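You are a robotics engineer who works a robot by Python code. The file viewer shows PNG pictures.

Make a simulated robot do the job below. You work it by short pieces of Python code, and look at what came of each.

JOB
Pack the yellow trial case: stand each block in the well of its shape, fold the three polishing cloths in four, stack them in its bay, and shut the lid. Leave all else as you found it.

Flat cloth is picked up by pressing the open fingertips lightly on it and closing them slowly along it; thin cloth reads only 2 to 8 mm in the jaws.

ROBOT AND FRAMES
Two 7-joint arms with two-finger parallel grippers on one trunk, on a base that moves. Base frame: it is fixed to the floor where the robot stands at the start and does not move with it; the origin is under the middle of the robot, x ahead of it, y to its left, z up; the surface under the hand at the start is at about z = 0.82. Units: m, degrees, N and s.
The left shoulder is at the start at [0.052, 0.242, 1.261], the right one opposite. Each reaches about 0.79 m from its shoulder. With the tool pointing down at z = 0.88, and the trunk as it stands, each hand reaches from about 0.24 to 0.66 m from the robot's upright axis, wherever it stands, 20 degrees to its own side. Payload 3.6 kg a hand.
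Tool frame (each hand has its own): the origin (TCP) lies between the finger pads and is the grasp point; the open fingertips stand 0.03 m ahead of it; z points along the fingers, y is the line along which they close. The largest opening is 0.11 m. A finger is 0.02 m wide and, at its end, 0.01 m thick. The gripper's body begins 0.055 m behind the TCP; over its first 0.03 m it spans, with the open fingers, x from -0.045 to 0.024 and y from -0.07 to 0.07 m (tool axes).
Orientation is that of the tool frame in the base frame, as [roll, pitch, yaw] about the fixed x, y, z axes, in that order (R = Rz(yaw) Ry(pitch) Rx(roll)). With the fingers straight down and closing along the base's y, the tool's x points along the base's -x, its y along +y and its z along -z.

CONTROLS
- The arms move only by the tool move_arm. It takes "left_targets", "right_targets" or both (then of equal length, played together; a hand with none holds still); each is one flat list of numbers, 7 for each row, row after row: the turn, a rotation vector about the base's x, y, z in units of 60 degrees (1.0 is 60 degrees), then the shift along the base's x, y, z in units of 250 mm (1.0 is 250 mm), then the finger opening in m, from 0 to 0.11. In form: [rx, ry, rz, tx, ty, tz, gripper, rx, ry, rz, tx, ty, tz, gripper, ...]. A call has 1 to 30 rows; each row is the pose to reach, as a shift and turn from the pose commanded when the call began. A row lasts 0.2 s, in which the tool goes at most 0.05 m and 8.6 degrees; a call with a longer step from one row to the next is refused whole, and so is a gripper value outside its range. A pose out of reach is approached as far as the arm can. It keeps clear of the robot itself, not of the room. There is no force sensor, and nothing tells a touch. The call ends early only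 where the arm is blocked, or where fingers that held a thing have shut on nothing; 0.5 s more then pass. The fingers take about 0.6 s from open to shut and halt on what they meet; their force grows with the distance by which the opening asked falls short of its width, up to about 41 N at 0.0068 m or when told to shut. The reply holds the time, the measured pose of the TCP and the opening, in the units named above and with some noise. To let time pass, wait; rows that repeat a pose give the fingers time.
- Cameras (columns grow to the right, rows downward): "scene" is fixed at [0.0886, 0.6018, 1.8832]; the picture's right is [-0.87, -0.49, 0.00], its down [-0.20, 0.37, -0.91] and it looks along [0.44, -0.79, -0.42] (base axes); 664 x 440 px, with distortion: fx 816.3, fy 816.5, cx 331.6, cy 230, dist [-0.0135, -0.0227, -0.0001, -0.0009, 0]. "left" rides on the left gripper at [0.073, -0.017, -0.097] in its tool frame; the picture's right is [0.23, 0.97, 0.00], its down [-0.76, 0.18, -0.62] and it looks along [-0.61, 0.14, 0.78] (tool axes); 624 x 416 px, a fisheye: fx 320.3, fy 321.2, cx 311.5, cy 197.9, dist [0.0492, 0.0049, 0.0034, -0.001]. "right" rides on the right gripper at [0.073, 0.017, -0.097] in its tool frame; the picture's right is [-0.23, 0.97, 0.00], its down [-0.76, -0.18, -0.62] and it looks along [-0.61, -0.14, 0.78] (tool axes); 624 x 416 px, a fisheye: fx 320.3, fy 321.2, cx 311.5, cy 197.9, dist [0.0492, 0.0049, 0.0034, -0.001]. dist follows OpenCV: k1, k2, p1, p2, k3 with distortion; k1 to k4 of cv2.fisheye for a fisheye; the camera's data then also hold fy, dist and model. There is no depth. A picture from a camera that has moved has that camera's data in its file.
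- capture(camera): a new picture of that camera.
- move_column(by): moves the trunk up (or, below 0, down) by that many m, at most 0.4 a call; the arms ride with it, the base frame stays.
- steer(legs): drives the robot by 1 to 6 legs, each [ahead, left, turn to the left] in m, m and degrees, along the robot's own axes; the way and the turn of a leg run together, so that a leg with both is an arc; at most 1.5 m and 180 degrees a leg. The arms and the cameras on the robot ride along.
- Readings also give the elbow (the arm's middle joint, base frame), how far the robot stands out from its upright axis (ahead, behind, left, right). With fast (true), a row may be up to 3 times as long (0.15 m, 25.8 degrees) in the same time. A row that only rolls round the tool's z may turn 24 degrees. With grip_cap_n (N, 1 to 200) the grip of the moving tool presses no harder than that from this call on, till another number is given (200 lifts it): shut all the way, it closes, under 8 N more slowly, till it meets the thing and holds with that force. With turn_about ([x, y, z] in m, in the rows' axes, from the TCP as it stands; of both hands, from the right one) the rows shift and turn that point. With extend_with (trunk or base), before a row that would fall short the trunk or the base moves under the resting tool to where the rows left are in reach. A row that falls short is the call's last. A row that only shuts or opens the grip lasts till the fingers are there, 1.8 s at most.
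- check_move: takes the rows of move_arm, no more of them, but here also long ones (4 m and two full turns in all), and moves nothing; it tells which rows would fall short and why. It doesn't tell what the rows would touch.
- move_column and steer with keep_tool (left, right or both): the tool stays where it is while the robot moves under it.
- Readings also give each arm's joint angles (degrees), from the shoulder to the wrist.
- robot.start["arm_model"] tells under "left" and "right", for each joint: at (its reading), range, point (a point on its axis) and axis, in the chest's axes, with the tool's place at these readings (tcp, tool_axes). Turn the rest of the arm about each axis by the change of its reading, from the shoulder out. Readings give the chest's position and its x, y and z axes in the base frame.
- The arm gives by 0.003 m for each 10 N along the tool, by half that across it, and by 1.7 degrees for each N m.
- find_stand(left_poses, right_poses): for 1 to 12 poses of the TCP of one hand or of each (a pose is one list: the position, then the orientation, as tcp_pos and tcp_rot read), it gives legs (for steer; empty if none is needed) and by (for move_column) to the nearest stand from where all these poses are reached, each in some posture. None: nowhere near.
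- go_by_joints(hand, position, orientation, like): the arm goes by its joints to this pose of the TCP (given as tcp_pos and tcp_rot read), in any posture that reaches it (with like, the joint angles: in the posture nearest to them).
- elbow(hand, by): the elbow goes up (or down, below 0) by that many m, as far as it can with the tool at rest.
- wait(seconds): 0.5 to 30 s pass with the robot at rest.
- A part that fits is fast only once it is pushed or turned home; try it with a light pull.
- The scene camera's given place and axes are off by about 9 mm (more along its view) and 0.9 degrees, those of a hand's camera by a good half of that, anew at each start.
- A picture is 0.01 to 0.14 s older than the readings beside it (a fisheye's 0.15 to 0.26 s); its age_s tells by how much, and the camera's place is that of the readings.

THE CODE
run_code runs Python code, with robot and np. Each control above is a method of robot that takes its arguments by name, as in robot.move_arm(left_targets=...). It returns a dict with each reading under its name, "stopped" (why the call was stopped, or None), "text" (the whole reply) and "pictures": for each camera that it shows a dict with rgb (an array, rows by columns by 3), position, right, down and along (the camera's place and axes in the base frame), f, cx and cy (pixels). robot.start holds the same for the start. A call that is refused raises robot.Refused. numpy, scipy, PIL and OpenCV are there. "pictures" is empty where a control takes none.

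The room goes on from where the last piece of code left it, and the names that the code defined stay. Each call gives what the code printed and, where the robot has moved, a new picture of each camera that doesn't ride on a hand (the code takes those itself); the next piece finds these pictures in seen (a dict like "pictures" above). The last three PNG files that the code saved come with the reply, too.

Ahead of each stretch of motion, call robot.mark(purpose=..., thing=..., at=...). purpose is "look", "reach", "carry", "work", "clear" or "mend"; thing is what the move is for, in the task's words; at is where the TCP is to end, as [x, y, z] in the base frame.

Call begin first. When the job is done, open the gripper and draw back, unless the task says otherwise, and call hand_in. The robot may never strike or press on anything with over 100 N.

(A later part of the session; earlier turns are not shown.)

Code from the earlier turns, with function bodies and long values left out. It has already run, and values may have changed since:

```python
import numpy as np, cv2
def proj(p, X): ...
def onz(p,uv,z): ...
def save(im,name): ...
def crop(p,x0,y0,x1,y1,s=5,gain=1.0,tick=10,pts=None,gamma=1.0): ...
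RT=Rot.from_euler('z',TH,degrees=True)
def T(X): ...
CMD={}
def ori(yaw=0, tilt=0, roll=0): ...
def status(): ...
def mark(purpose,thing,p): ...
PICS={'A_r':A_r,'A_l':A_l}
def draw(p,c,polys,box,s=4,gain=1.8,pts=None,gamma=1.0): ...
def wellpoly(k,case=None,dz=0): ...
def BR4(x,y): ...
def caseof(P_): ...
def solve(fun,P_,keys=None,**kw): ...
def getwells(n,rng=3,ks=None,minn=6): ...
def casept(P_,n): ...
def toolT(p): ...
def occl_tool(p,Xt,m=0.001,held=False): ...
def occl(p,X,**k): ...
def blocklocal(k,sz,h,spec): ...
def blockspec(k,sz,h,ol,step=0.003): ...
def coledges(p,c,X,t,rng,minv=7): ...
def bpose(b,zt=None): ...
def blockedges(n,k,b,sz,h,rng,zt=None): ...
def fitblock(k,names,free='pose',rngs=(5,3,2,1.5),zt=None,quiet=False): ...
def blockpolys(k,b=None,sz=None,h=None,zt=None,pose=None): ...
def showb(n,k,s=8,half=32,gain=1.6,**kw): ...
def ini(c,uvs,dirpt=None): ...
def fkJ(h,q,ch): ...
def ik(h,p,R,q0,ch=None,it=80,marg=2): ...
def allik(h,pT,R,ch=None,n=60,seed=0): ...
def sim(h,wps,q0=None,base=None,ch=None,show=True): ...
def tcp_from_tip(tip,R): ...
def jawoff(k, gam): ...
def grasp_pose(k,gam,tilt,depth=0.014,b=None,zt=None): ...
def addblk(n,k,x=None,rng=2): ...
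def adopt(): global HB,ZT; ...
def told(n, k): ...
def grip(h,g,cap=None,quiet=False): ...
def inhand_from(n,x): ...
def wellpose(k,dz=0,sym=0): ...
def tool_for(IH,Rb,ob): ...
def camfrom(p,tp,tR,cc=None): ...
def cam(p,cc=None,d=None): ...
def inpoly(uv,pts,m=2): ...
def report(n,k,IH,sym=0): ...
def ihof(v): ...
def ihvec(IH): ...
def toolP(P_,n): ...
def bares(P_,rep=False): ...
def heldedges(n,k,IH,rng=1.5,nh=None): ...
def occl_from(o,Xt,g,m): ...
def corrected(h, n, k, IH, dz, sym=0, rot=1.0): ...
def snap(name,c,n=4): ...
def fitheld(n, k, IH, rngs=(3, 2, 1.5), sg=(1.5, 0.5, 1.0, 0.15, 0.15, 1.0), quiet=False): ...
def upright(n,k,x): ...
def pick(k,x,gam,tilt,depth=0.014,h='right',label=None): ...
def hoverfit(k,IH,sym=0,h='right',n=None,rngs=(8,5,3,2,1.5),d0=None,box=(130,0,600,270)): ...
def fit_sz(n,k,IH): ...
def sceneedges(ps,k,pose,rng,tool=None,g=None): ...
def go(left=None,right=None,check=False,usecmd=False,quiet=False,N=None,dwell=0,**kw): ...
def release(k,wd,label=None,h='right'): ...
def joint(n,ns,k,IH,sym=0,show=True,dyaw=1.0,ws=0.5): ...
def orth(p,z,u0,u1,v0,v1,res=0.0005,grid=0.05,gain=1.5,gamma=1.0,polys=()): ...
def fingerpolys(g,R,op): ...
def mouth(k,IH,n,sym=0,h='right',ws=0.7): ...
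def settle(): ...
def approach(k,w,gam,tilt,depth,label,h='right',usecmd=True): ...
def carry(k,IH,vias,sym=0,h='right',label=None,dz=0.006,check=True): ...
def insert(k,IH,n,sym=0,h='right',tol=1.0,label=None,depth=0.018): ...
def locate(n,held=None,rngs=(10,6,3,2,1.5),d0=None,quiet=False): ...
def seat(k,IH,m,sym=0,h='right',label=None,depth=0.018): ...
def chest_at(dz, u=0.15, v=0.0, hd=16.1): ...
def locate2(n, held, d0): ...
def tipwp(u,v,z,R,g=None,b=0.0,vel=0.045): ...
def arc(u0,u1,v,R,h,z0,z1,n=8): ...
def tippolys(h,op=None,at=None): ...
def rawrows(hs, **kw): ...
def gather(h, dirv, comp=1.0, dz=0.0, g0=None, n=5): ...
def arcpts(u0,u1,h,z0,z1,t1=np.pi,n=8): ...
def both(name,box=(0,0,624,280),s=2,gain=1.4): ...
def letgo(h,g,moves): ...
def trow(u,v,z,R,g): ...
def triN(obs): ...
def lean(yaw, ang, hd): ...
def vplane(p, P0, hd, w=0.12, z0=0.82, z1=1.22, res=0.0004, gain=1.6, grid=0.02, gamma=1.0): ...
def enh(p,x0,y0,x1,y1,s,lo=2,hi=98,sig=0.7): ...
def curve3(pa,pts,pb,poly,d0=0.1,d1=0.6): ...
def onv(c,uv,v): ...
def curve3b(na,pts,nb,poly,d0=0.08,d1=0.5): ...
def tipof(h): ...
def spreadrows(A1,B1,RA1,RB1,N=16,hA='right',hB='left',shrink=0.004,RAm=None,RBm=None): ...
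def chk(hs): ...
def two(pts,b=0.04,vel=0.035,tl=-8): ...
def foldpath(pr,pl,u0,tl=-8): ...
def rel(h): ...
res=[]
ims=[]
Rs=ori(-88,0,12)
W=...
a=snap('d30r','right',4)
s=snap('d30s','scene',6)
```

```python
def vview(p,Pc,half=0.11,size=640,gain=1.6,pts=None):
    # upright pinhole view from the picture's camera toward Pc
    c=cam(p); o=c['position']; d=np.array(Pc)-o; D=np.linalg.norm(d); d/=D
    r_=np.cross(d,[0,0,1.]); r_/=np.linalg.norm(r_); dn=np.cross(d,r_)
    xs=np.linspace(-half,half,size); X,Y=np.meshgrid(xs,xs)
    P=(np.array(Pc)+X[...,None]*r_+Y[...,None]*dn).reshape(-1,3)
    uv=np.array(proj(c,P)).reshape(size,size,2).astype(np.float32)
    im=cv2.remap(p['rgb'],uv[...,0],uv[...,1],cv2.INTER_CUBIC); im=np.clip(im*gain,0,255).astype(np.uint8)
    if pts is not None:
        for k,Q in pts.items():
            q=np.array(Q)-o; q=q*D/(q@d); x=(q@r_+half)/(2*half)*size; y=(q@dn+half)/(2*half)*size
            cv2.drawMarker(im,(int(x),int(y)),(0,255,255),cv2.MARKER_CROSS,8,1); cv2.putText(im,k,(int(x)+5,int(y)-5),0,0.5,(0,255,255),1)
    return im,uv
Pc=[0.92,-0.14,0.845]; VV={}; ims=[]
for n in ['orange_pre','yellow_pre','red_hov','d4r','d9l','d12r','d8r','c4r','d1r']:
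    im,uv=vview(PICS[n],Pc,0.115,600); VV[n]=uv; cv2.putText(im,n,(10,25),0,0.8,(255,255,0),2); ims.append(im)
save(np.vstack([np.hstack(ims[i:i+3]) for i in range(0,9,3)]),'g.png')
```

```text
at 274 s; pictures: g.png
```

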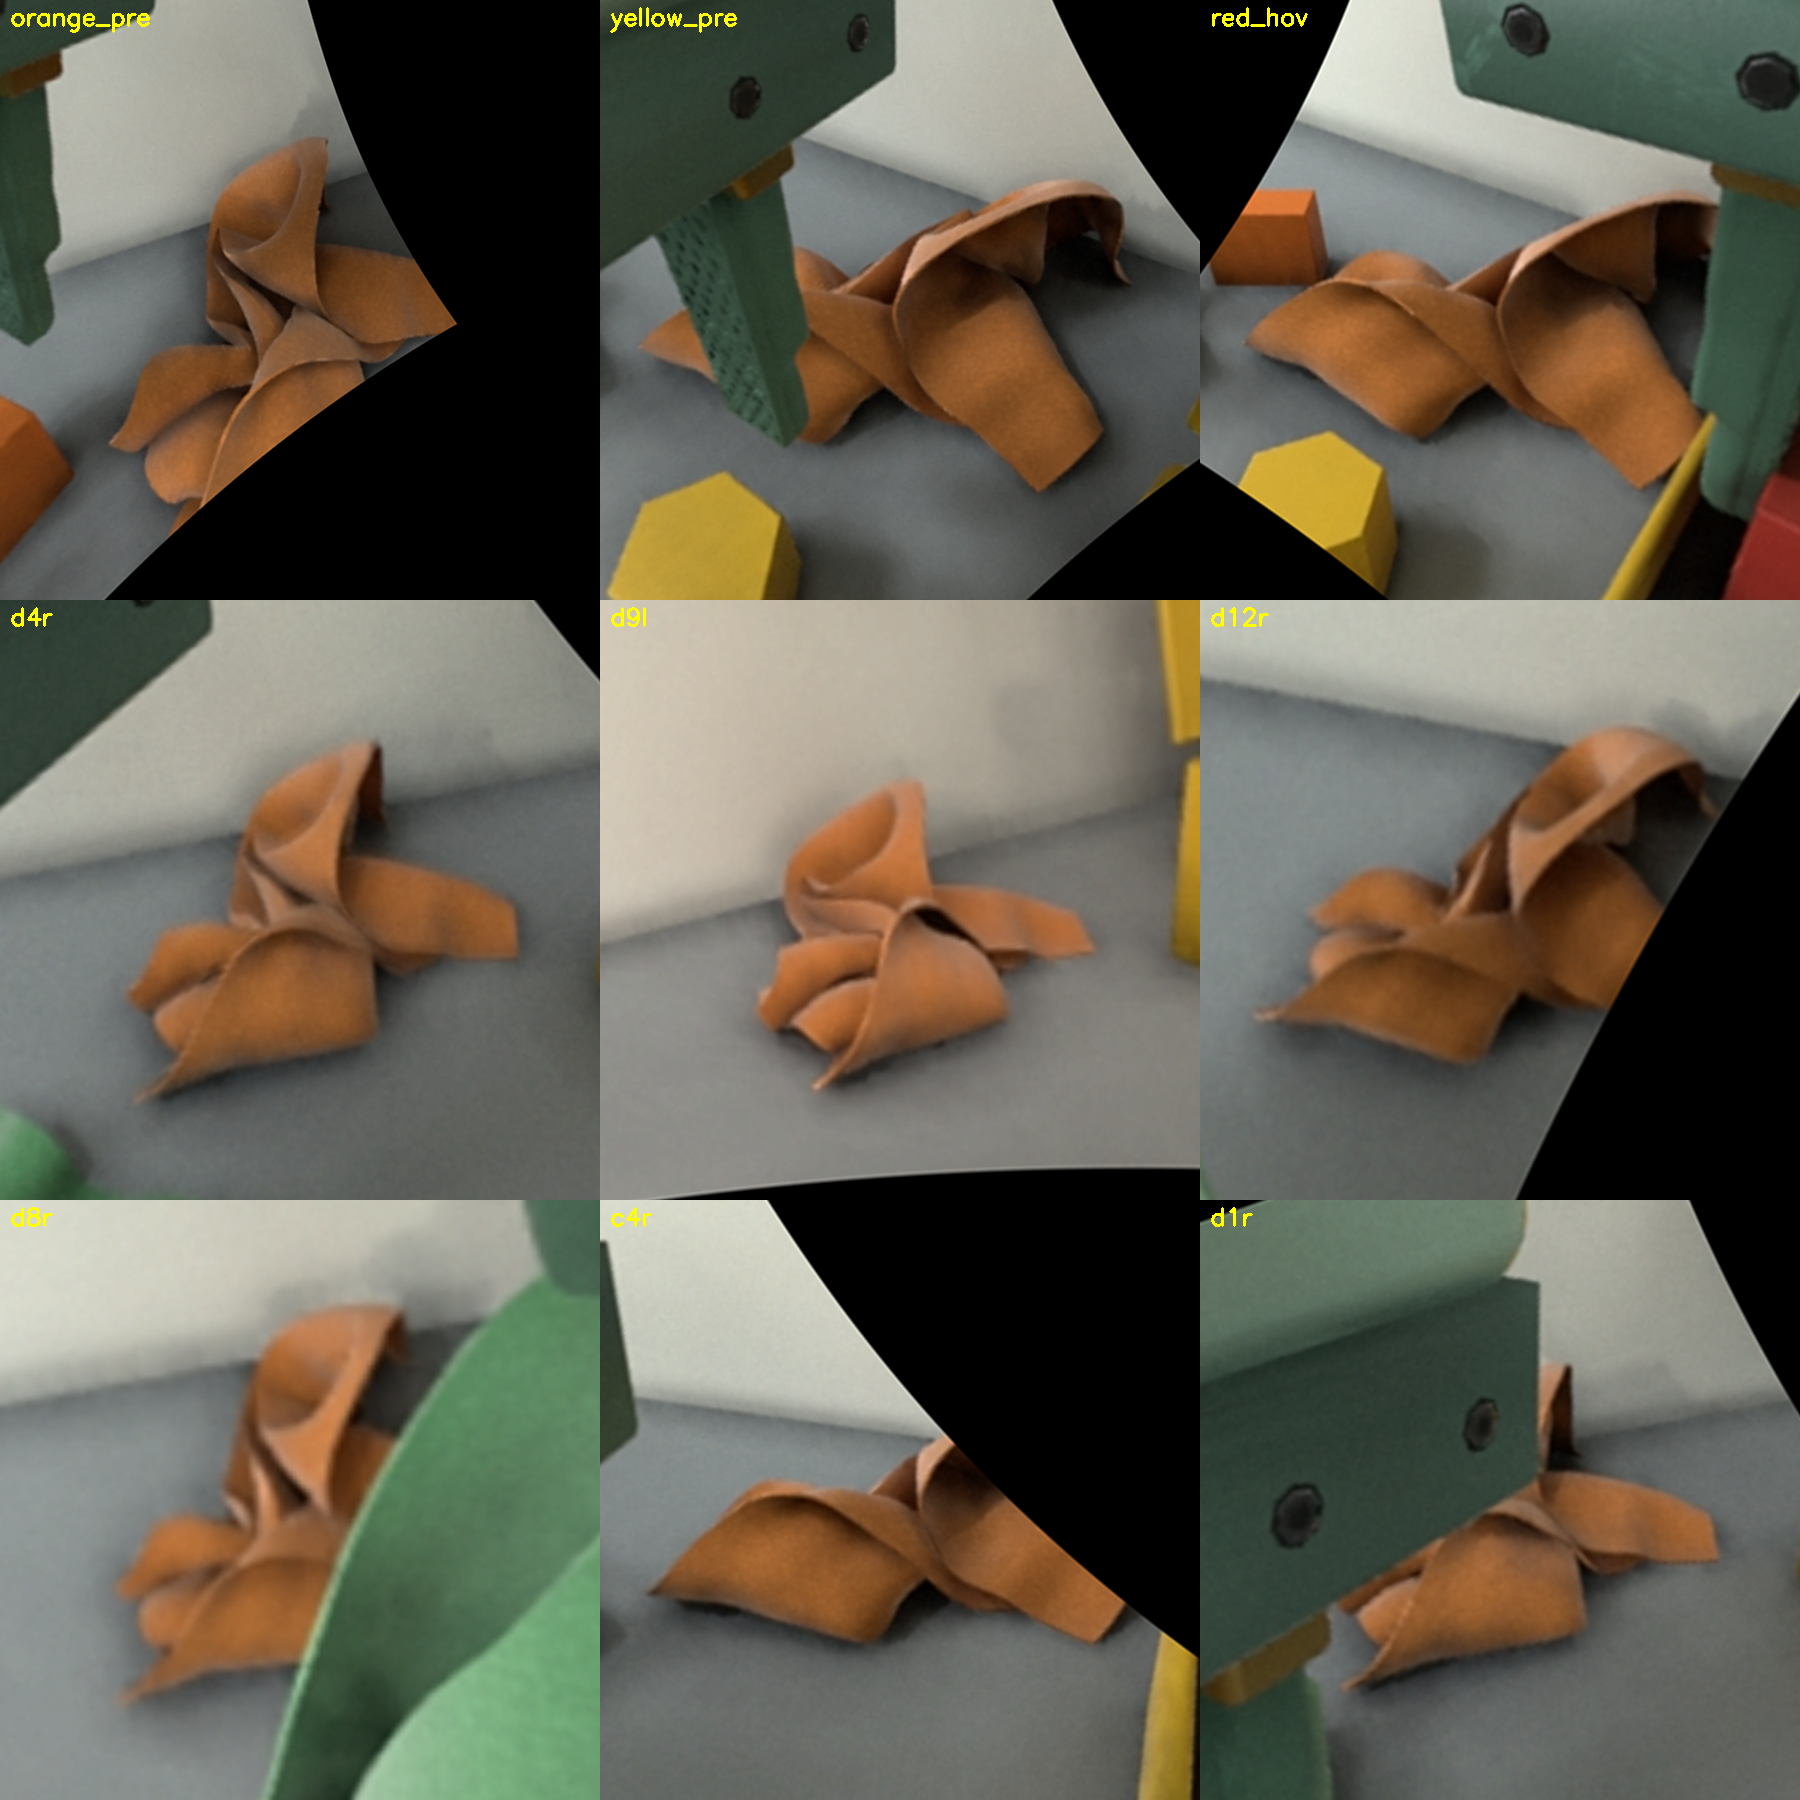

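```python
def vv2uv(n,x,y): return tuple(VV[n][int(round(y)),int(round(x))].astype(float))
obsP=[('red_hov',vv2uv('red_hov',45,345)),('d4r',vv2uv('d4r',137,501)),('d12r',vv2uv('d12r',57,417)),('c4r',vv2uv('c4r',48,392)),('d1r',vv2uv('d1r',143,491)),('yellow_pre',vv2uv('yellow_pre',40,347)),('d8r',vv2uv('d8r',120,501))]
P_,res_=triN(obsP); print(P_,res_)
Q_,res_=triN([('red_hov',vv2uv('red_hov',445,487)),('d4r',vv2uv('d4r',517,357)),('c4r',vv2uv('c4r',497,442)),('d1r',vv2uv('d1r',518,358)),('yellow_pre',vv2uv('yellow_pre',438,491))]); print(Q_,res_)
Pc=P_+[0.015,-0.025,0.01]; ims=[]; V2={}
names=[]
for n,p in PICS.items():
    if p['rgb'].shape[1]!=624: continue
    c=cam(p); uv=np.ravel(proj(c,Pc[None]))
    if 3<uv[0]<620 and 3<uv[1]<412:
        r_,g_,b_=p['rgb'][int(uv[1]),int(uv[0])].astype(float)
        if r_>1.3*g_ and r_>1.6*b_: names.append((np.linalg.norm(c['position']-Pc),n))
names.sort(); print([(round(a,2),n) for a,n in names])
for n in ['orange_held','yellow_held','red_in','b0','c4r','d1r','d4r','d9l','d12r']:
    im,uv=vview(PICS[n],Pc,0.055,560); V2[n]=uv; cv2.putText(im,n,(10,25),0,0.8,(255,255,0),2); ims.append(im)
save(np.vstack([np.hstack(ims[i:i+3]) for i in range(0,9,3)]),'g.png')
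```

```text
[ 0.8613 -0.058   0.8249] [(-0.5, -0.4), (0.3, 1.0), (-0.2, 0.6), (3.2, 1.9), (-0.5, 2.6), (-2.2, -3.4), (-1.4, -0.8)]
[ 0.8862 -0.218   0.8202] [(-0.8, -3.2), (-0.0, 1.6), (2.3, 2.6), (0.4, 2.6), (-1.3, -7.7)]
[(np.float64(0.12), 'orange_held'), (np.float64(0.16), 'orange_pre'), (np.float64(0.27), 'd14r'), (np.float64(0.27), 'red_in'), (np.float64(0.28), 'red_mouth'), (np.float64(0.29), 'red_hov'), (np.float64(0.32), 'd1r'), (np.float64(0.33), 'blue_in'), (np.float64(0.33), 'blue_in2'), (np.float64(0.33), 'c3r'), (np.float64(0.33), 'blue_mouth'), (np.float64(0.33), 'b0'), (np.float64(0.33), 'c4r'), (np.float64(0.34), 'blue_hov'), (np.float64(0.34), 'd11l'), (np.float64(0.34), 'd4r'), (np.float64(0.34), 'd10l'), (np.float64(0.35), 'orange_in'), (np.float64(0.35), 'orange_mouth'), (np.float64(0.36), 'orange_hov'), (np.float64(0.37), 'c4l'), (np.float64(0.4), 'g5'), (np.float64(0.4), 'd9l'), (np.float64(0.4), 'g4'), (np.float64(0.41), 'g3'), (np.float64(0.42), 'd7l'), (np.float64(0.42), 'd8l'), (np.float64(0.44), 'd13r'), (np.float64(0.46), 'd12r'), (np.float64(0.48), 'd5l'), (np.float64(0.48), 'd6l'), (np.float64(0.5), 'top1'), (np.float64(0.53), 'c1l'), (np.float64(0.54), 'd10r'), (np.float64(0.54), 'd7r'), (np.float64(0.54), 'd8r'), (np.float64(0.56), 'd5r'), (np.float64(0.56), 'd6r'), (np.float64(0.61), 'B_r'), (np.float64(0.7), 'top1l'), (np.float64(0.71), 'A_r')]
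at 274 s; pictures: g.png
```

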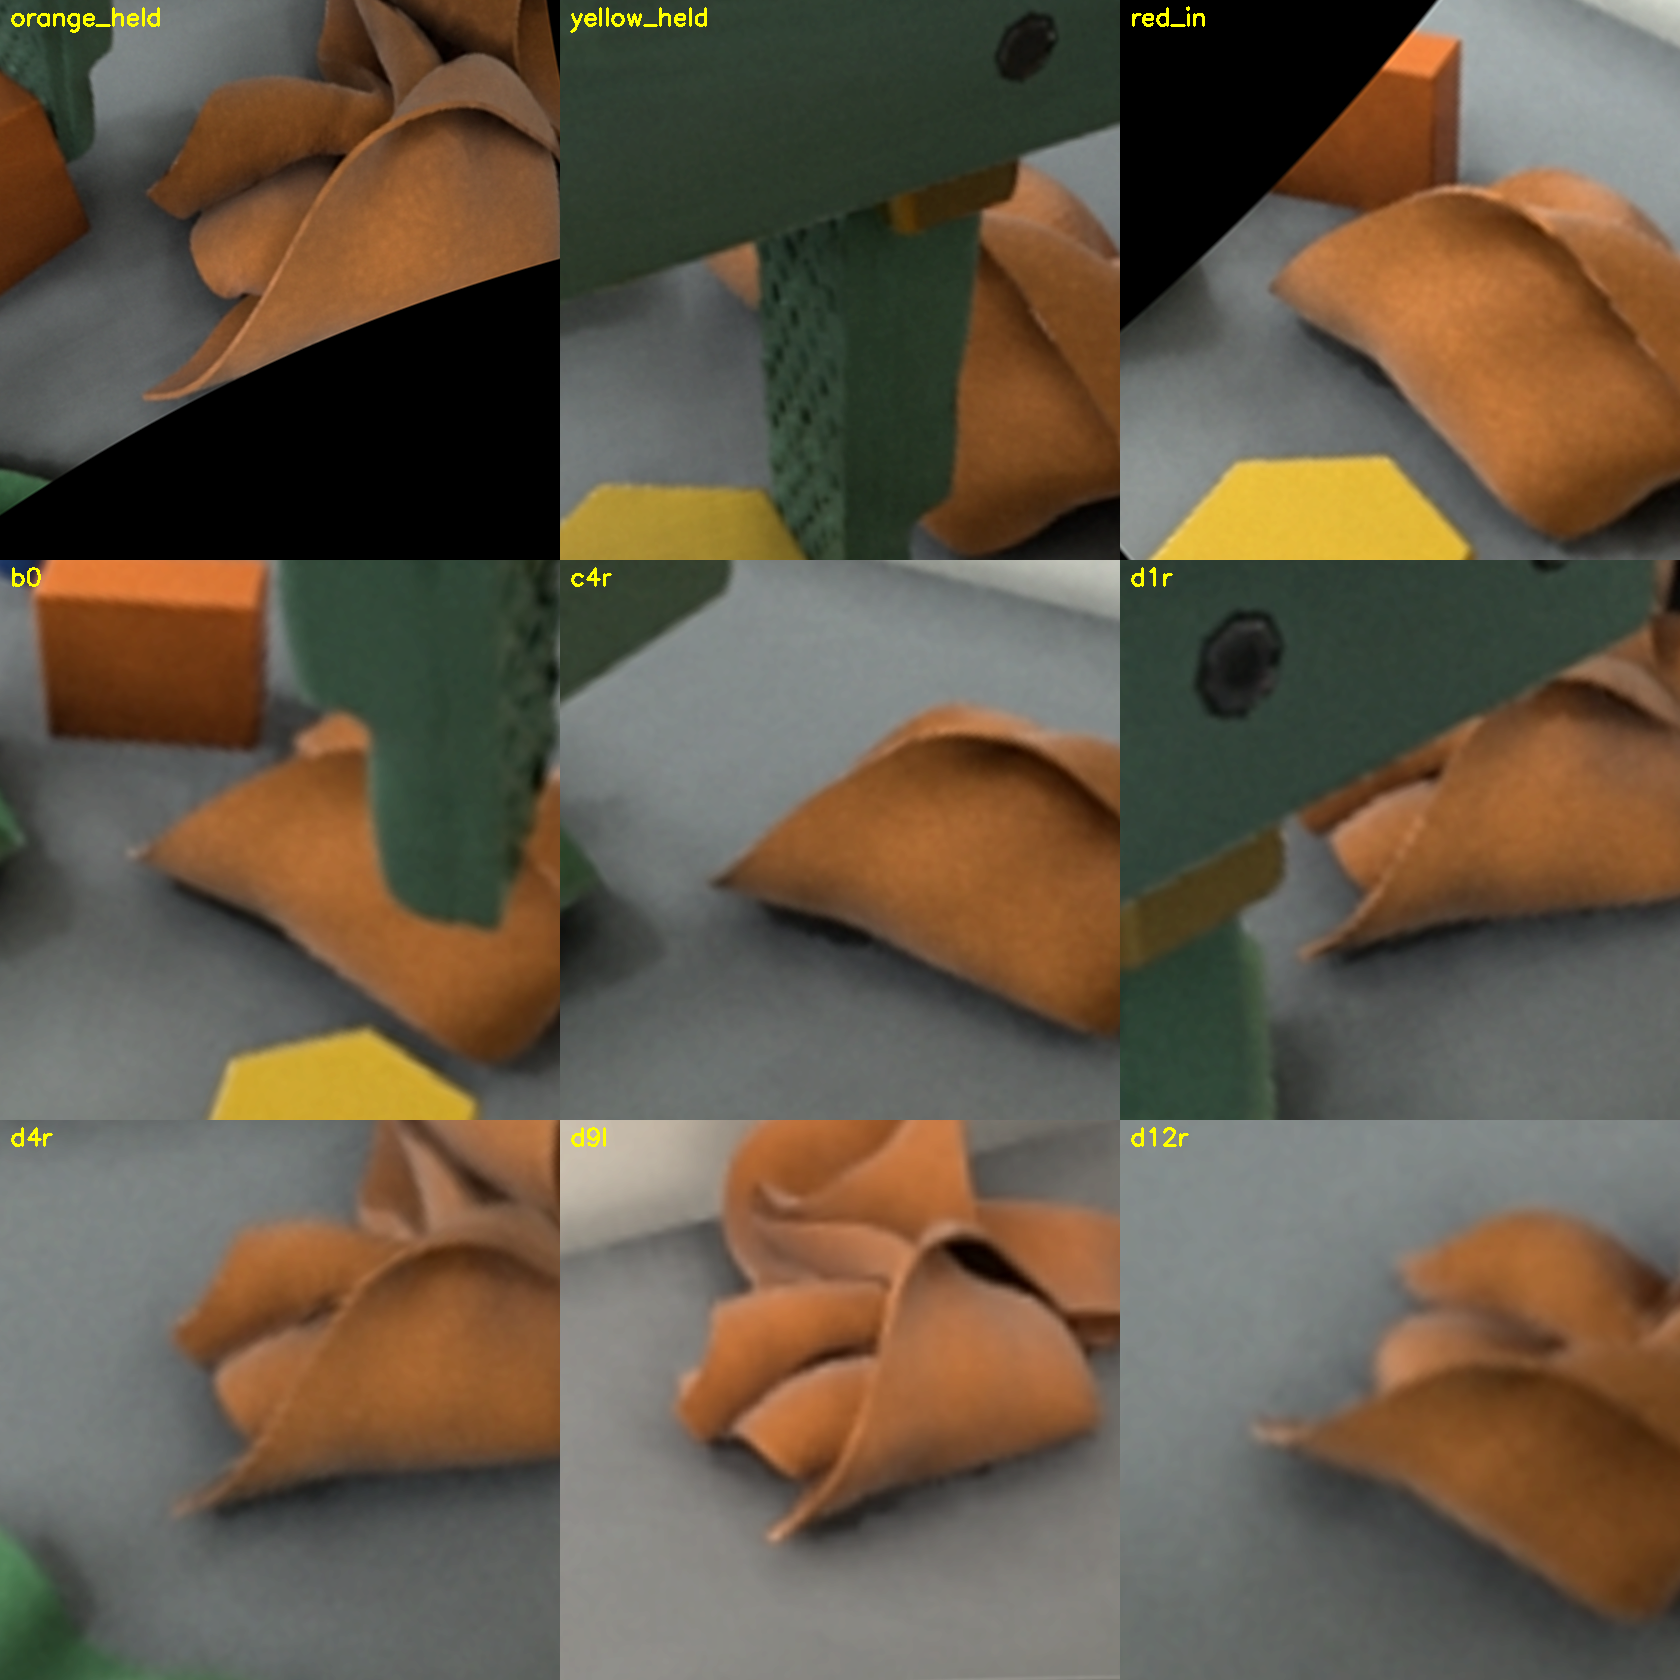

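```python
def V(n,pts): return [tuple(V2[n][int(y),int(x)].astype(float)) for x,y in pts]
top_oh=V('orange_held',[(145,397),(185,393),(210,378),(240,340),(265,290),(295,235),(330,180),(370,135),(420,108)])
low_oh=V('orange_held',[(145,394),(170,378),(200,350),(225,318),(245,296)])
top_ri=V('red_in',[(150,290),(180,255),(220,228),(270,203),(330,187),(380,195),(420,220),(470,275)])
top_c4=V('c4r',[(150,322),(200,280),(250,235),(310,195),(370,172),(430,175),(490,200),(550,245)])
top_12=V('d12r',[(135,312),(170,317),(210,295),(270,268),(340,248),(420,250),(480,280)])
top_9=V('d9l',[(210,418),(250,390),(290,330),(315,250),(335,165),(360,125),(385,108)])
print(curve3b('orange_held',top_oh,'red_in',top_ri,0.06,0.2))
print(curve3b('orange_held',top_oh,'c4r',top_c4,0.06,0.2))
print(curve3b('orange_held',top_oh,'d12r',top_12,0.06,0.2))
c=cam(PICS['orange_held']); print(c['position'])
for z in (0.822,0.826,0.83): print(z,np.round([onz(c,uv,z) for uv in low_oh],4).tolist())
print(triN([('orange_held',top_oh[0]),('red_in',top_ri[0]),('c4r',top_c4[0]),('d12r',top_12[0])]+obsP[1:2]+obsP[4:5]))
save(np.hstack([orth(PICS['orange_held'],0.828,0.83,0.95,-0.15,-0.03,0.0002,0.01),orth(PICS['d12r'],0.835,0.83,0.95,-0.15,-0.03,0.0002,0.01),orth(PICS['orange_pre'],0.828,0.83,0.95,-0.15,-0.03,0.0002,0.01)]),'o.png')
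```

```text
[[ 0.8658 -0.0522  0.8199  0.0441]
 [ 0.8612 -0.0604  0.8272  0.1161]
 [ 0.8601 -0.0656  0.833   0.0782]
 [ 0.8616 -0.0719  0.8416  0.1065]
 [ 0.8661 -0.0777  0.8483  0.0591]
 [ 0.8714 -0.0843  0.8545  0.0358]
 [ 0.8774 -0.092   0.8594  0.0241]
 [ 0.8938 -0.1061  0.8514  0.0514]
 [ 0.8873 -0.1117  0.862   3.9802]]
[[ 0.8676 -0.0517  0.8161  4.7633]
 [ 0.8624 -0.0603  0.8245  0.8106]
 [ 0.8614 -0.0656  0.8304  0.0857]
 [ 0.8635 -0.0722  0.8381  0.073 ]
 [ 0.8681 -0.0781  0.8453  0.1183]
 [ 0.8733 -0.0849  0.8521  0.1132]
 [ 0.8789 -0.0926  0.8576  0.0776]
 [ 0.8847 -0.1016  0.8605  0.0193]
 [ 0.8974 -0.118   0.8524  0.0068]]
[[ 0.8937 -0.0454  0.761   0.0044]
 [ 0.866  -0.0599  0.8167  0.0073]
 [ 0.8642 -0.0656  0.8246  0.0233]
 [ 0.8646 -0.0723  0.8361  0.0208]
 [ 0.8719 -0.079   0.8392  0.0078]
 [ 0.8834 -0.0881  0.8386  0.0027]
 [ 0.8811 -0.0935  0.8552  2.6181]
 [ 0.8744 -0.0965  0.8708  4.1372]
 [ 0.8679 -0.0998  0.8804  3.1922]]
[ 0.8118 -0.0653  0.9337]
0.822 [[0.8654, -0.0525, 0.822], [0.8675, -0.0578, 0.822], [0.8721, -0.0649, 0.822], [0.8782, -0.0715, 0.822], [0.8825, -0.0769, 0.822]]
0.826 [[0.8635, -0.053, 0.826], [0.8655, -0.0581, 0.826], [0.87, -0.0649, 0.826], [0.8758, -0.0713, 0.826], [0.88, -0.0765, 0.826]]
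0.83 [[0.8616, -0.0534, 0.83], [0.8635, -0.0584, 0.83], [0.8678, -0.0649, 0.83], [0.8735, -0.071, 0.83], [0.8775, -0.0761, 0.83]]
(array([ 0.8628, -0.0573,  0.8228]), [(-11.8, -7.1), (-1.2, 0.2), (2.7, 1.0), (-0.6, 0.4), (1.3, 1.1), (0.8, 2.1)])
at 274 s; pictures: o.png
```

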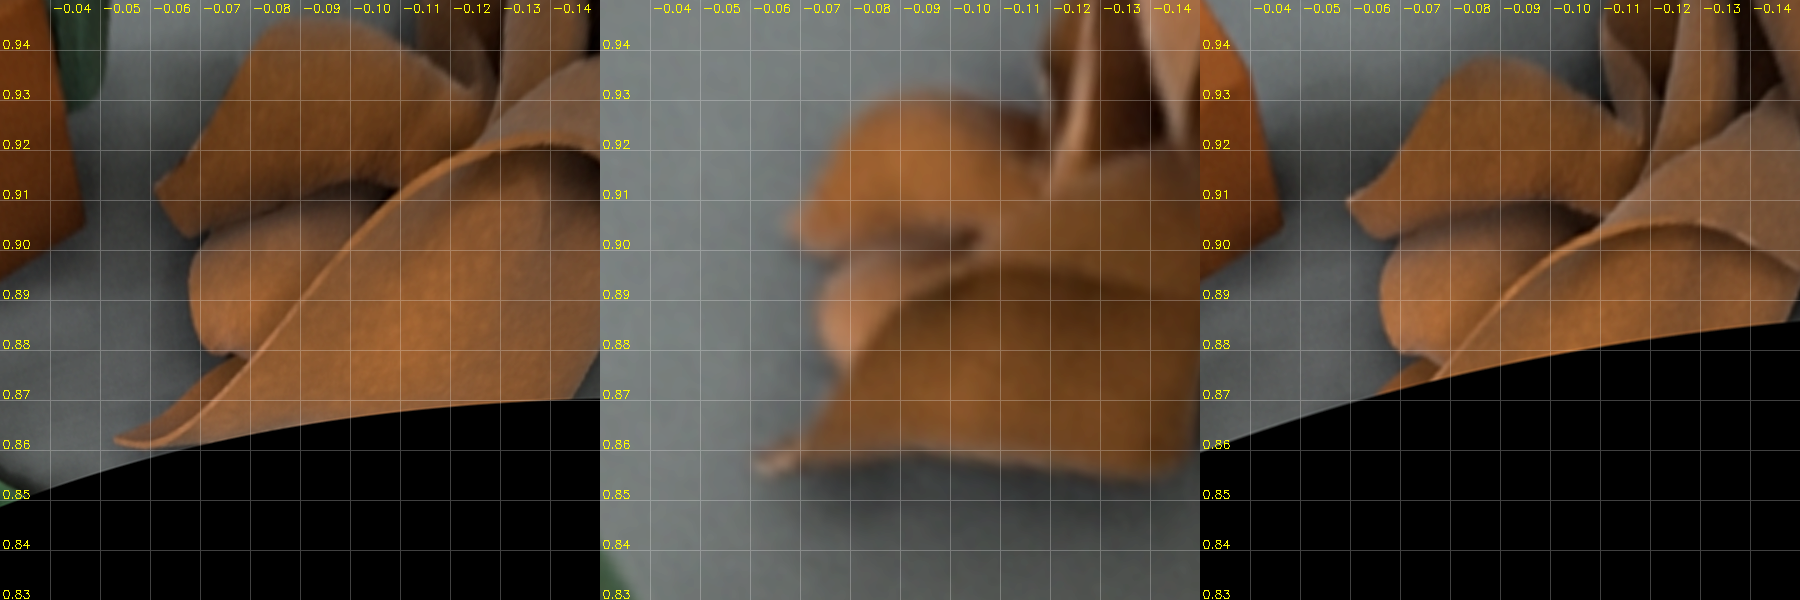

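```python
Rp=ori(-72,20,17); d=T(Rp.apply([0,0,1])); print(d)
pg=np.array([0.868,-0.080,0.832])
w=[tipwp(0.77,-0.16,0.96,ori(-75,10,12),0.026,0.06),tipwp(*(pg-0.05*d),Rp,0.026)]
sim('right',w); sim('right',w+[tipwp(*pg,Rp,0.026)])
if go(right=w+[tipwp(*pg,Rp,0.026)],check=True):
    mark('reach','orange polishing cloth',tcp_from_tip(pg-0.05*d,Rp))
    r=go(right=w,usecmd=True); settle()
    a=snap('e1r','right',6)
    save(crop(a,160,0,480,260,3.5,1.6,10),'b.png')
```

```text
[ 0.3791 -0.2207 -0.8986]
sim err 0.0001 q [ 97.  11. -99.  59.  93. -93. 156.] elbow [ 0.574 -0.231  1.126] min v -0.489
sim err 0.0001 q [ 91.   8. -99.  47.  89. -85. 147.] elbow [ 0.57  -0.213  1.098] min v -0.489
13 rows: every row is in reach
left T [0.5293 0.3095 1.0603] ypr [-80.2  -0.1   0.1] g 0.049 elb [0.33  0.52  1.254] q [139.1, 59.7, -115.7, 122.8, 143.6, -105.8, 5.5]
right T [ 0.8375 -0.0626  0.9039] ypr [-71.8  19.7  17. ] g 0.0262 elb [ 0.574 -0.232  1.127] q [96.8, 11.6, -99.5, 59.1, 93.6, -92.7, 155.5]
t 277.3 chest [0.2165 0.0073 1.1542] stopped None
at 278 s; pictures: scene, b.png
```

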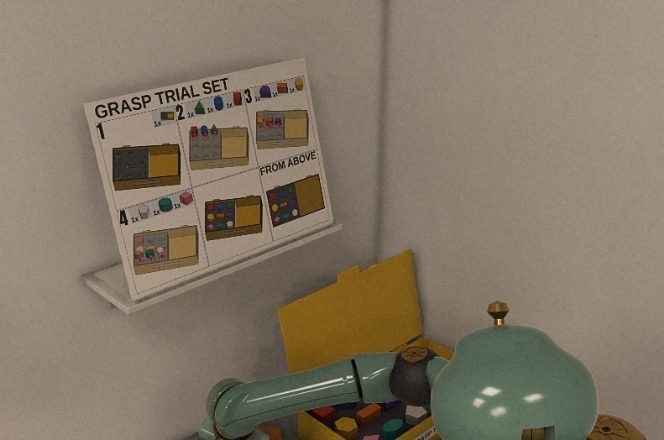

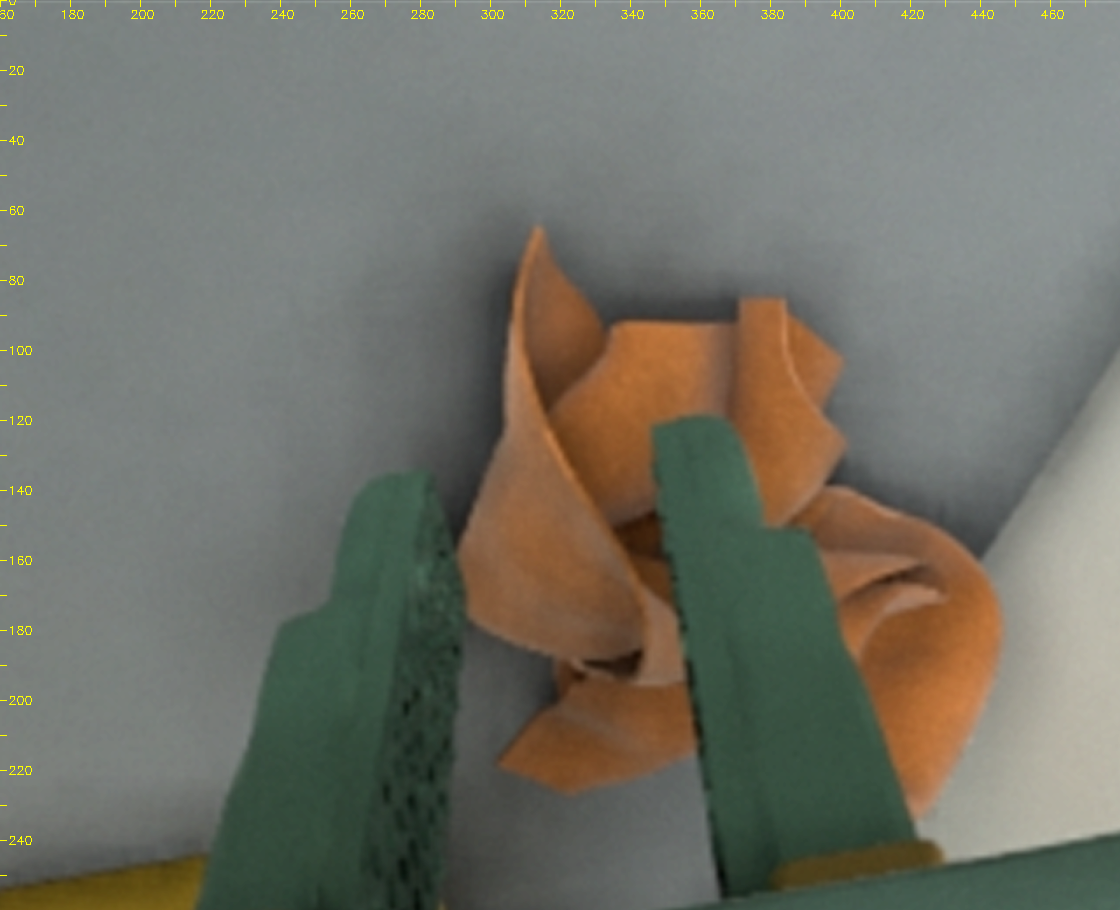

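```python
print(triN([('e1r',(313,65)),('red_in',top_ri[0]),('c4r',top_c4[0]),('d12r',top_12[0])]+obsP[1:2]+obsP[4:5]))
top_e=[(313,65),(309,78),(307.5,90),(309,103),(314,117),(321,132),(331,149),(340,165)]
for nb,pl in (('red_in',top_ri),('c4r',top_c4)): print(curve3b('e1r',top_e,nb,pl,0.1,0.25))
c=cam(a)
print(np.round([onz(c,uv,0.823) for uv in [(313,65),(320,80),(332,95),(335,92),(368,92)]],4))
print(np.round([onz(c,uv,0.832) for uv in [(335,92),(330,103),(317,118),(368,92)]],4))
def tipq(ptip,R,op):
    Rt=RT.inv()*R; out=[]
    for sg in (1,-1):
        out.append(np.array([ptip+Rt.apply([x,sg*y,0]) for x,y in [(-.01,op/2),(.01,op/2),(.01,op/2+.01),(-.01,op/2+.01),(-.01,op/2)]]))
    return out
pg=np.array([0.8655,-0.074,0.8315]); Q=tipq(pg,Rp,0.022); print(np.round(Q,4))
im=crop(a,260,40,400,180,7,1.6,10)
for q in Q:
    uv=np.array(proj(c,q)); cv2.polylines(im,[np.round((uv-[260,40])*7).astype(np.int32)],False,(0,255,255),1)
save(im,'b.png')
```

```text
(array([ 0.8623, -0.0587,  0.8235]), [(-3.0, -1.5), (-1.7, 0.2), (2.1, 0.5), (-0.7, -0.3), (-0.1, 0.6), (-0.8, 2.0)])
[[ 0.8631 -0.0583  0.8259  0.0767]
 [ 0.8602 -0.0637  0.8306  0.0417]
 [ 0.8586 -0.0682  0.8352  0.0397]
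 [ 0.8583 -0.0727  0.8408  0.0458]
 [ 0.86   -0.0776  0.8469  0.1607]
 [ 0.863  -0.0832  0.8529  0.0874]
 [ 0.868  -0.0903  0.8593  0.0736]
 [ 0.8735 -0.0984  0.8645  0.1471]]
[[ 0.8643 -0.0597  0.8235  0.0988]
 [ 0.8608 -0.0645  0.8292  0.0388]
 [ 0.859  -0.0688  0.8344  0.0585]
 [ 0.8589 -0.0736  0.8397  0.1103]
 [ 0.8606 -0.0785  0.8458  0.1219]
 [ 0.8633 -0.0838  0.8523  0.1071]
 [ 0.8684 -0.0909  0.8588  0.1285]
 [ 0.8741 -0.0993  0.8637  0.0667]]
[[ 0.8645 -0.06    0.823 ]
 [ 0.8709 -0.07    0.823 ]
 [ 0.8813 -0.0809  0.823 ]
 [ 0.8828 -0.0788  0.823 ]
 [ 0.9065 -0.0792  0.823 ]]
[[ 0.8773 -0.0724  0.832 ]
 [ 0.8761 -0.0802  0.832 ]
 [ 0.8702 -0.0909  0.832 ]
 [ 0.8995 -0.0728  0.832 ]]
[[[ 0.8781 -0.0786  0.8379]
  [ 0.8723 -0.0608  0.8311]
  [ 0.881  -0.0569  0.8338]
  [ 0.8869 -0.0747  0.8407]
  [ 0.8781 -0.0786  0.8379]]

 [[ 0.8587 -0.0872  0.8319]
  [ 0.8529 -0.0694  0.8251]
  [ 0.8441 -0.0733  0.8223]
  [ 0.85   -0.0911  0.8292]
  [ 0.8587 -0.0872  0.8319]]]
at 278 s; pictures: b.png
```

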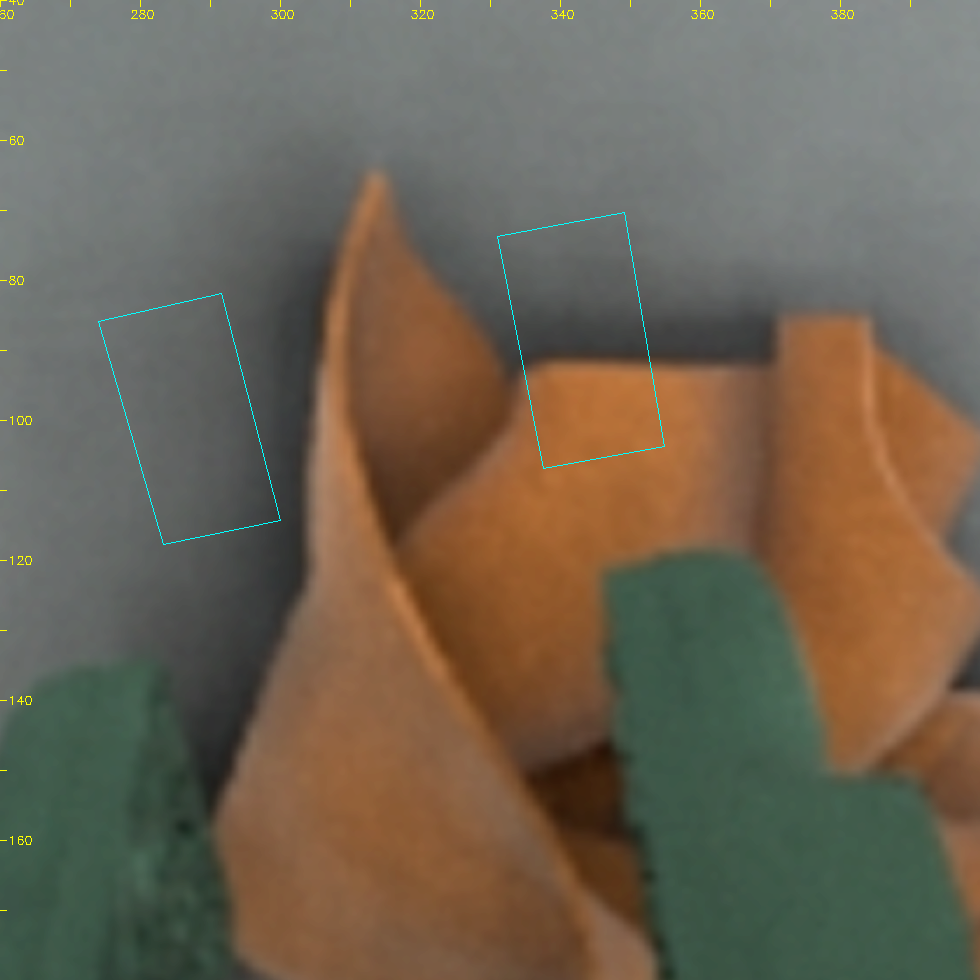

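```python
Rp=ori(-78,20,15); pg=np.array([0.8625,-0.080,0.8325]); print(np.round(tipq(pg,Rp,0.022),4))
w=[tipwp(*(pg+[0.001,0.001,0.03]),Rp,0.022,0.008,0.03),tipwp(*pg,Rp,0.022,0,0.016)]
sim('right',w)
if go(right=w,check=True):
    mark('reach','orange polishing cloth',tcp_from_tip(pg,Rp))
    r=go(right=w,usecmd=True); settle()
    a=snap('e2r','right',6)
    save(crop(a,220,20,440,220,4.5,1.6,10),'b.png')
```

```text
[[[ 0.8746 -0.086   0.8386]
  [ 0.8707 -0.0676  0.8318]
  [ 0.88   -0.0648  0.8342]
  [ 0.8839 -0.0832  0.841 ]
  [ 0.8746 -0.086   0.8386]]

 [[ 0.8543 -0.0924  0.8332]
  [ 0.8504 -0.074   0.8264]
  [ 0.8411 -0.0768  0.824 ]
  [ 0.845  -0.0952  0.8308]
  [ 0.8543 -0.0924  0.8332]]]
sim err 0.0002 q [  92.    4. -100.   41.   93.  -89.  151.] elbow [ 0.568 -0.192  1.099] min v -0.208
5 rows: every row is in reach
left T [0.5293 0.3095 1.0604] ypr [-80.2  -0.1   0.1] g 0.049 elb [0.33  0.52  1.254] q [139.1, 59.7, -115.7, 122.8, 143.6, -105.8, 5.5]
right T [ 0.853  -0.0717  0.8597] ypr [-77.8  19.7  14.9] g 0.0224 elb [ 0.567 -0.193  1.098] q [91.3, 4.4, -99.1, 41.1, 92.6, -89.6, 151.2]
t 279.3 chest [0.2164 0.0074 1.1542] stopped None
at 280 s; pictures: scene, b.png
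```

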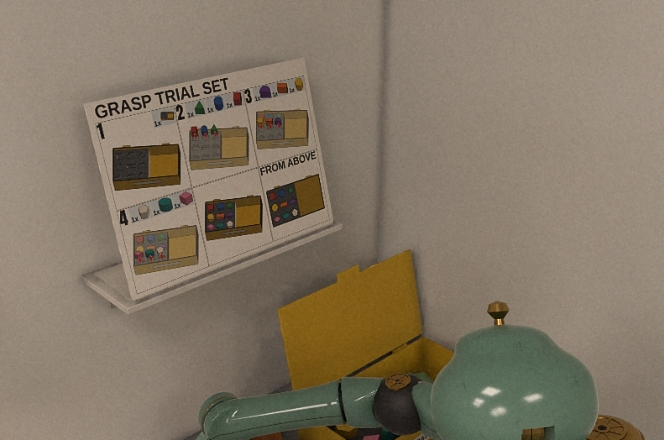

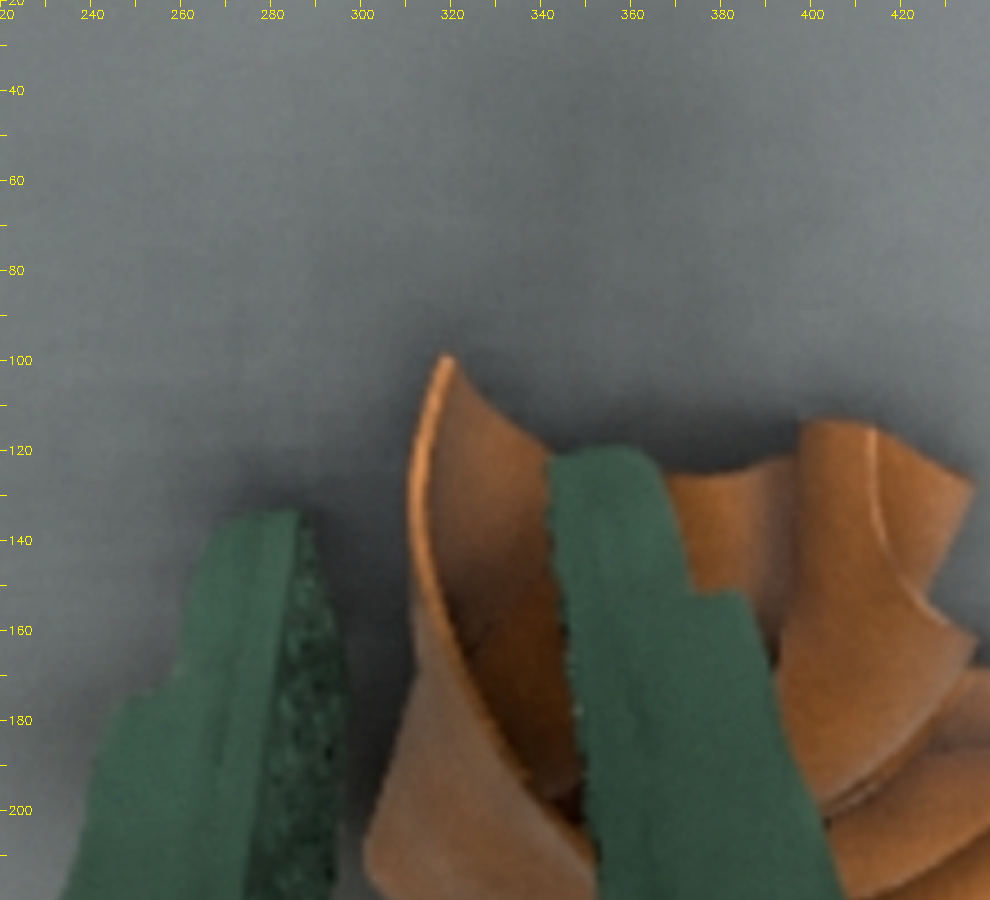

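```python
mark('work','orange polishing cloth',T(CMD['right'][0]))
p0=T(CMD['right'][0]); R=CMD['right'][1]; y=T(R.apply([0,1,0])); y[2]=0
r=rawrows({'right':[(p0+0.001*y,R,0.013),(p0+0.003*y+[0,0,-0.001],R,0.0),(p0+0.003*y+[0,0,-0.001],R,0.0),(p0+0.003*y+[0,0,-0.001],R,0.0)]},grip_cap_n=20)
status()
a=snap('e3r','right',6)
save(crop(a,220,20,440,220,4.5,1.6,10),'b.png')
```

```text
left T [0.5293 0.3096 1.0603] ypr [-80.2  -0.1   0.1] g 0.049 elb [0.33  0.52  1.254] q [139.1, 59.7, -115.7, 122.8, 143.6, -105.8, 5.5]
right T [ 0.8554 -0.0709  0.8584] ypr [-77.9  20.1  15. ] g 0.0019 elb [ 0.567 -0.186  1.096] q [91.0, 3.1, -99.0, 38.7, 92.2, -89.1, 150.0]
t 281.3 chest [0.2165 0.0075 1.1542] stopped None
at 281 s; pictures: scene, b.png
```

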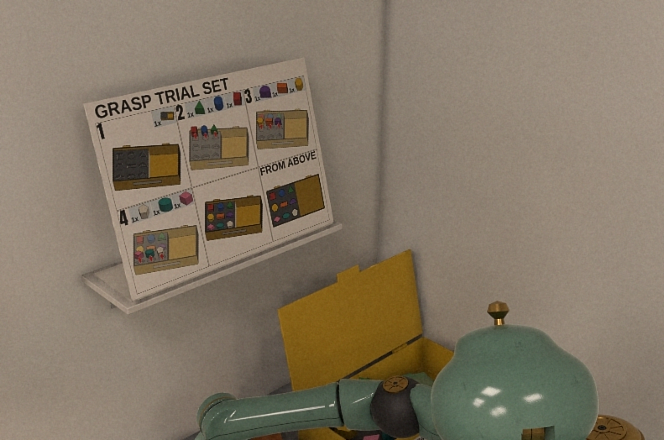

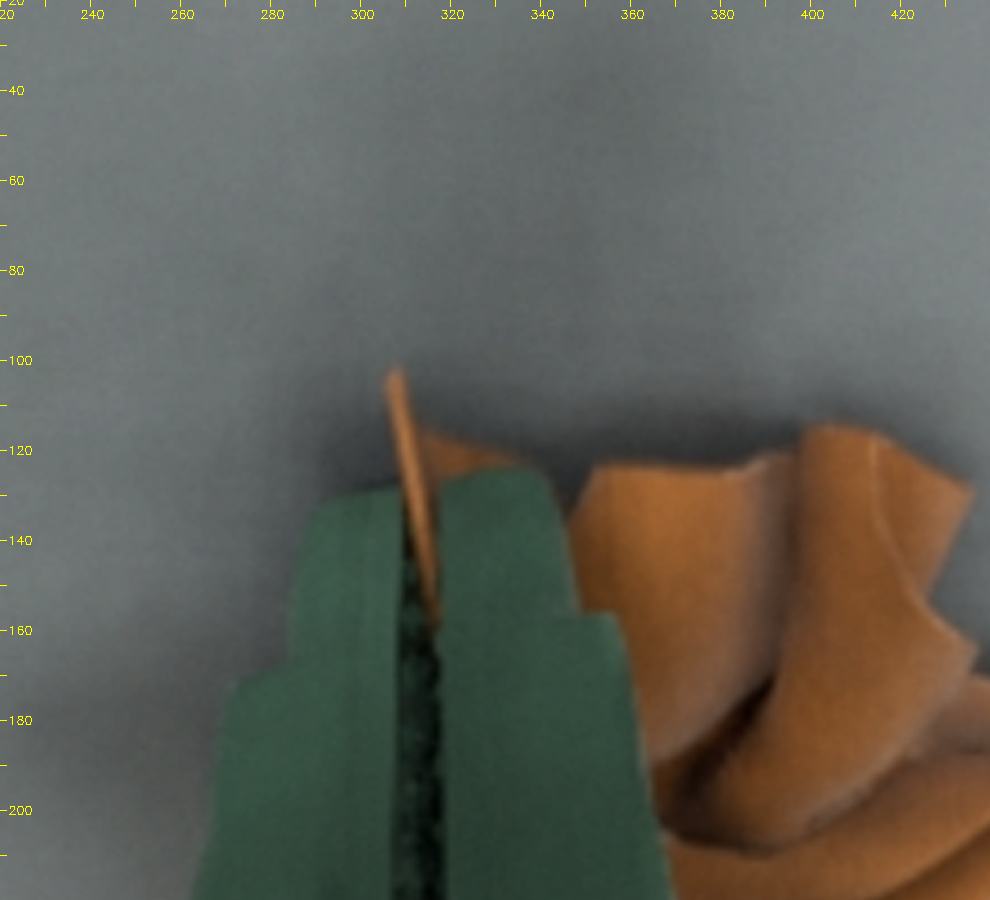

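```python
Rh=lean(0,24,-42); Rv=ori(-85,66)
W=dict(right=[tipwp(0.855,-0.075,0.90,ori(-70,17,13),0.0,0.04,0.03),tipwp(0.785,-0.06,1.06,lean(-38,22,-30),0.0,0.07,0.035),tipwp(0.665,-0.085,1.205,Rh,0.0,0,0.035)],left=[tipwp(0.63,0.16,0.985,Rv,0.04)])
sim('right',W['right']); sim('left',W['left'])
if go(**W,check=True):
    mark('work','orange polishing cloth',tcp_from_tip([0.665,-0.085,1.205],Rh))
    r=go(**W,usecmd=True); settle()
```

```text
sim err 0.0001 q [ 139.   21.  -94.   89.  160. -144.  126.] elbow [ 0.507 -0.291  1.336] min v -0.291
sim err 0.0 q [ 91.  57. -91. 102. 162. -55. -64.] elbow [0.372 0.516 1.118] min v 0.516
14 rows: every row is in reach
left T [0.6265 0.1869 0.9978] ypr [-85.6  66.1   0.6] g 0.0399 elb [0.369 0.517 1.107] q [86.8, 57.7, -85.7, 102.4, 158.8, -56.1, -60.4]
right T [ 0.6558 -0.0777  1.2327] ypr [  2.7  17.5 -16.5] g 0.0019 elb [ 0.494 -0.291  1.352] q [143.3, 20.8, -99.9, 88.6, 157.8, -135.5, 118.8]
t 284.8 chest [0.2168 0.0074 1.153 ] stopped None
at 285 s; pictures: scene
```

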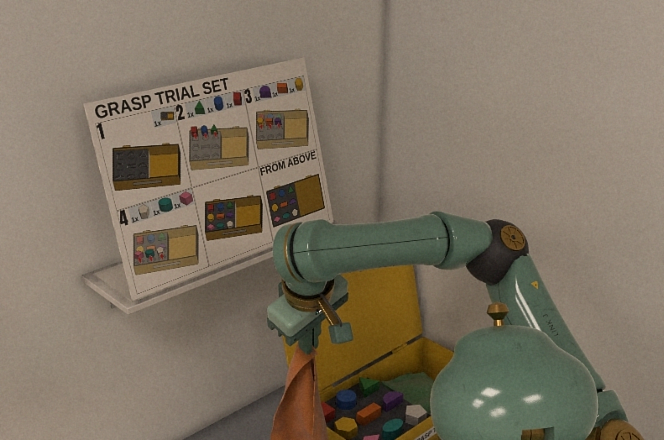

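```python
a,b=both('e4',box=(0,0,624,300),s=2); s=snap('e4s','scene',4)
```

```text
at 287 s; pictures: b.png
```

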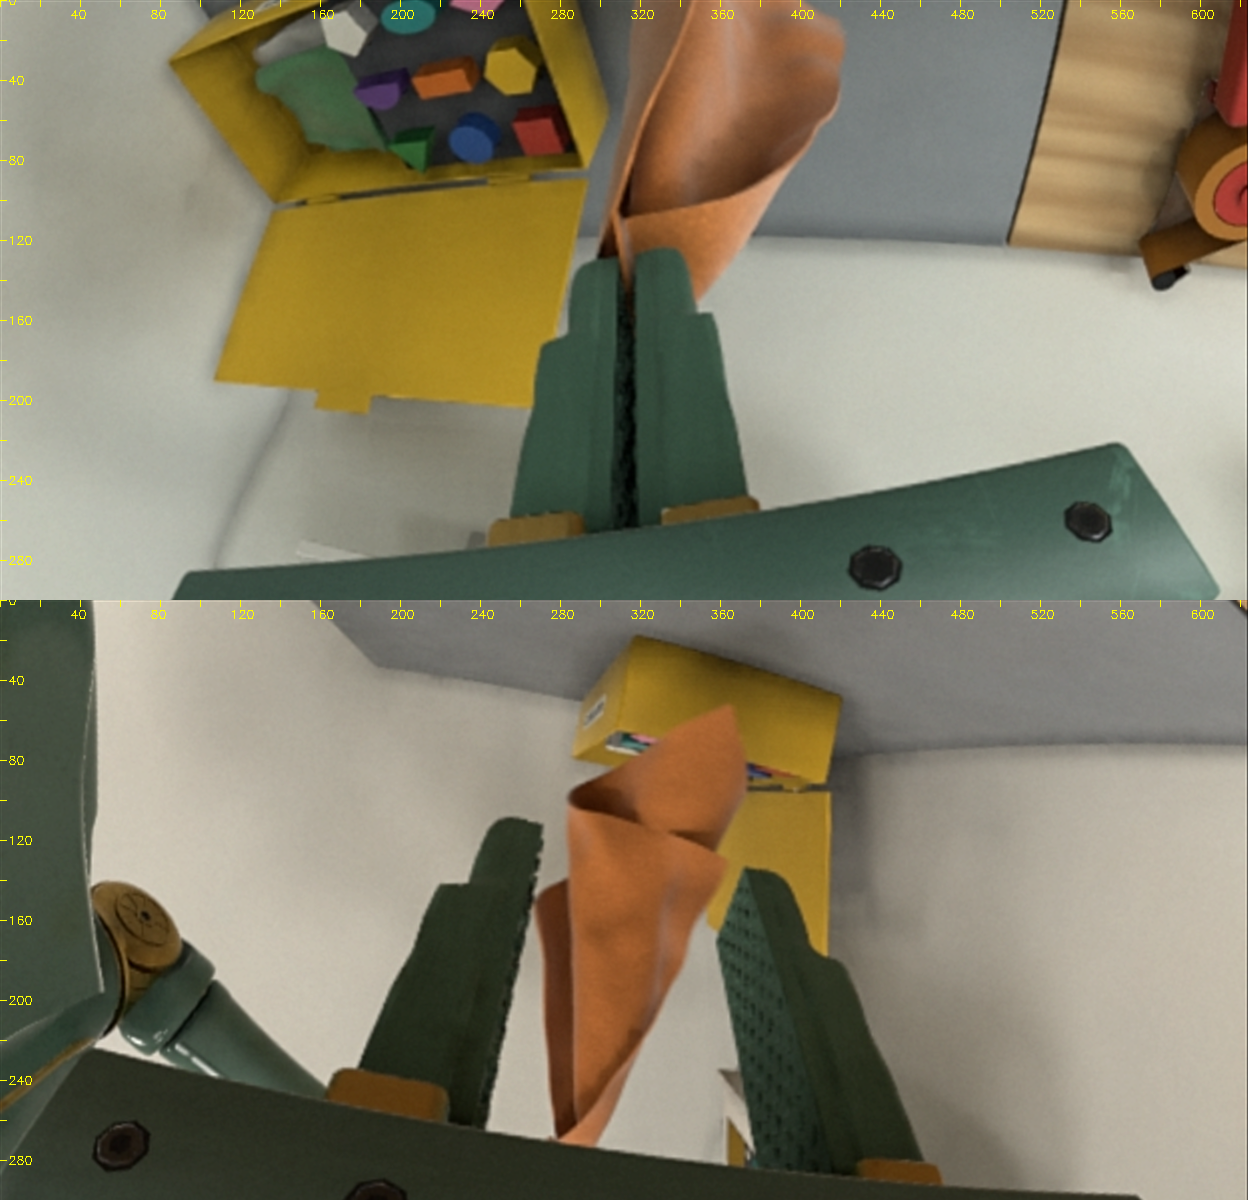

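```python
b=snap('e5l','left',12); a=snap('e5r','right',8); s=snap('e5s','scene',8)
save(np.hstack([crop(b,250,40,390,280,5,1.6,10),vplane(b,[0.68,-0.05],-85,0.10,0.82,1.22,0.000333333)[:1200]]),'b.png')
save(np.hstack([crop(a,280,0,440,160,5,1.4,10),crop(s,260,330,350,440,800/110+1e-6,1.8,10)]),'o.png')
```

```text
at 289 s; pictures: b.png, o.png
```

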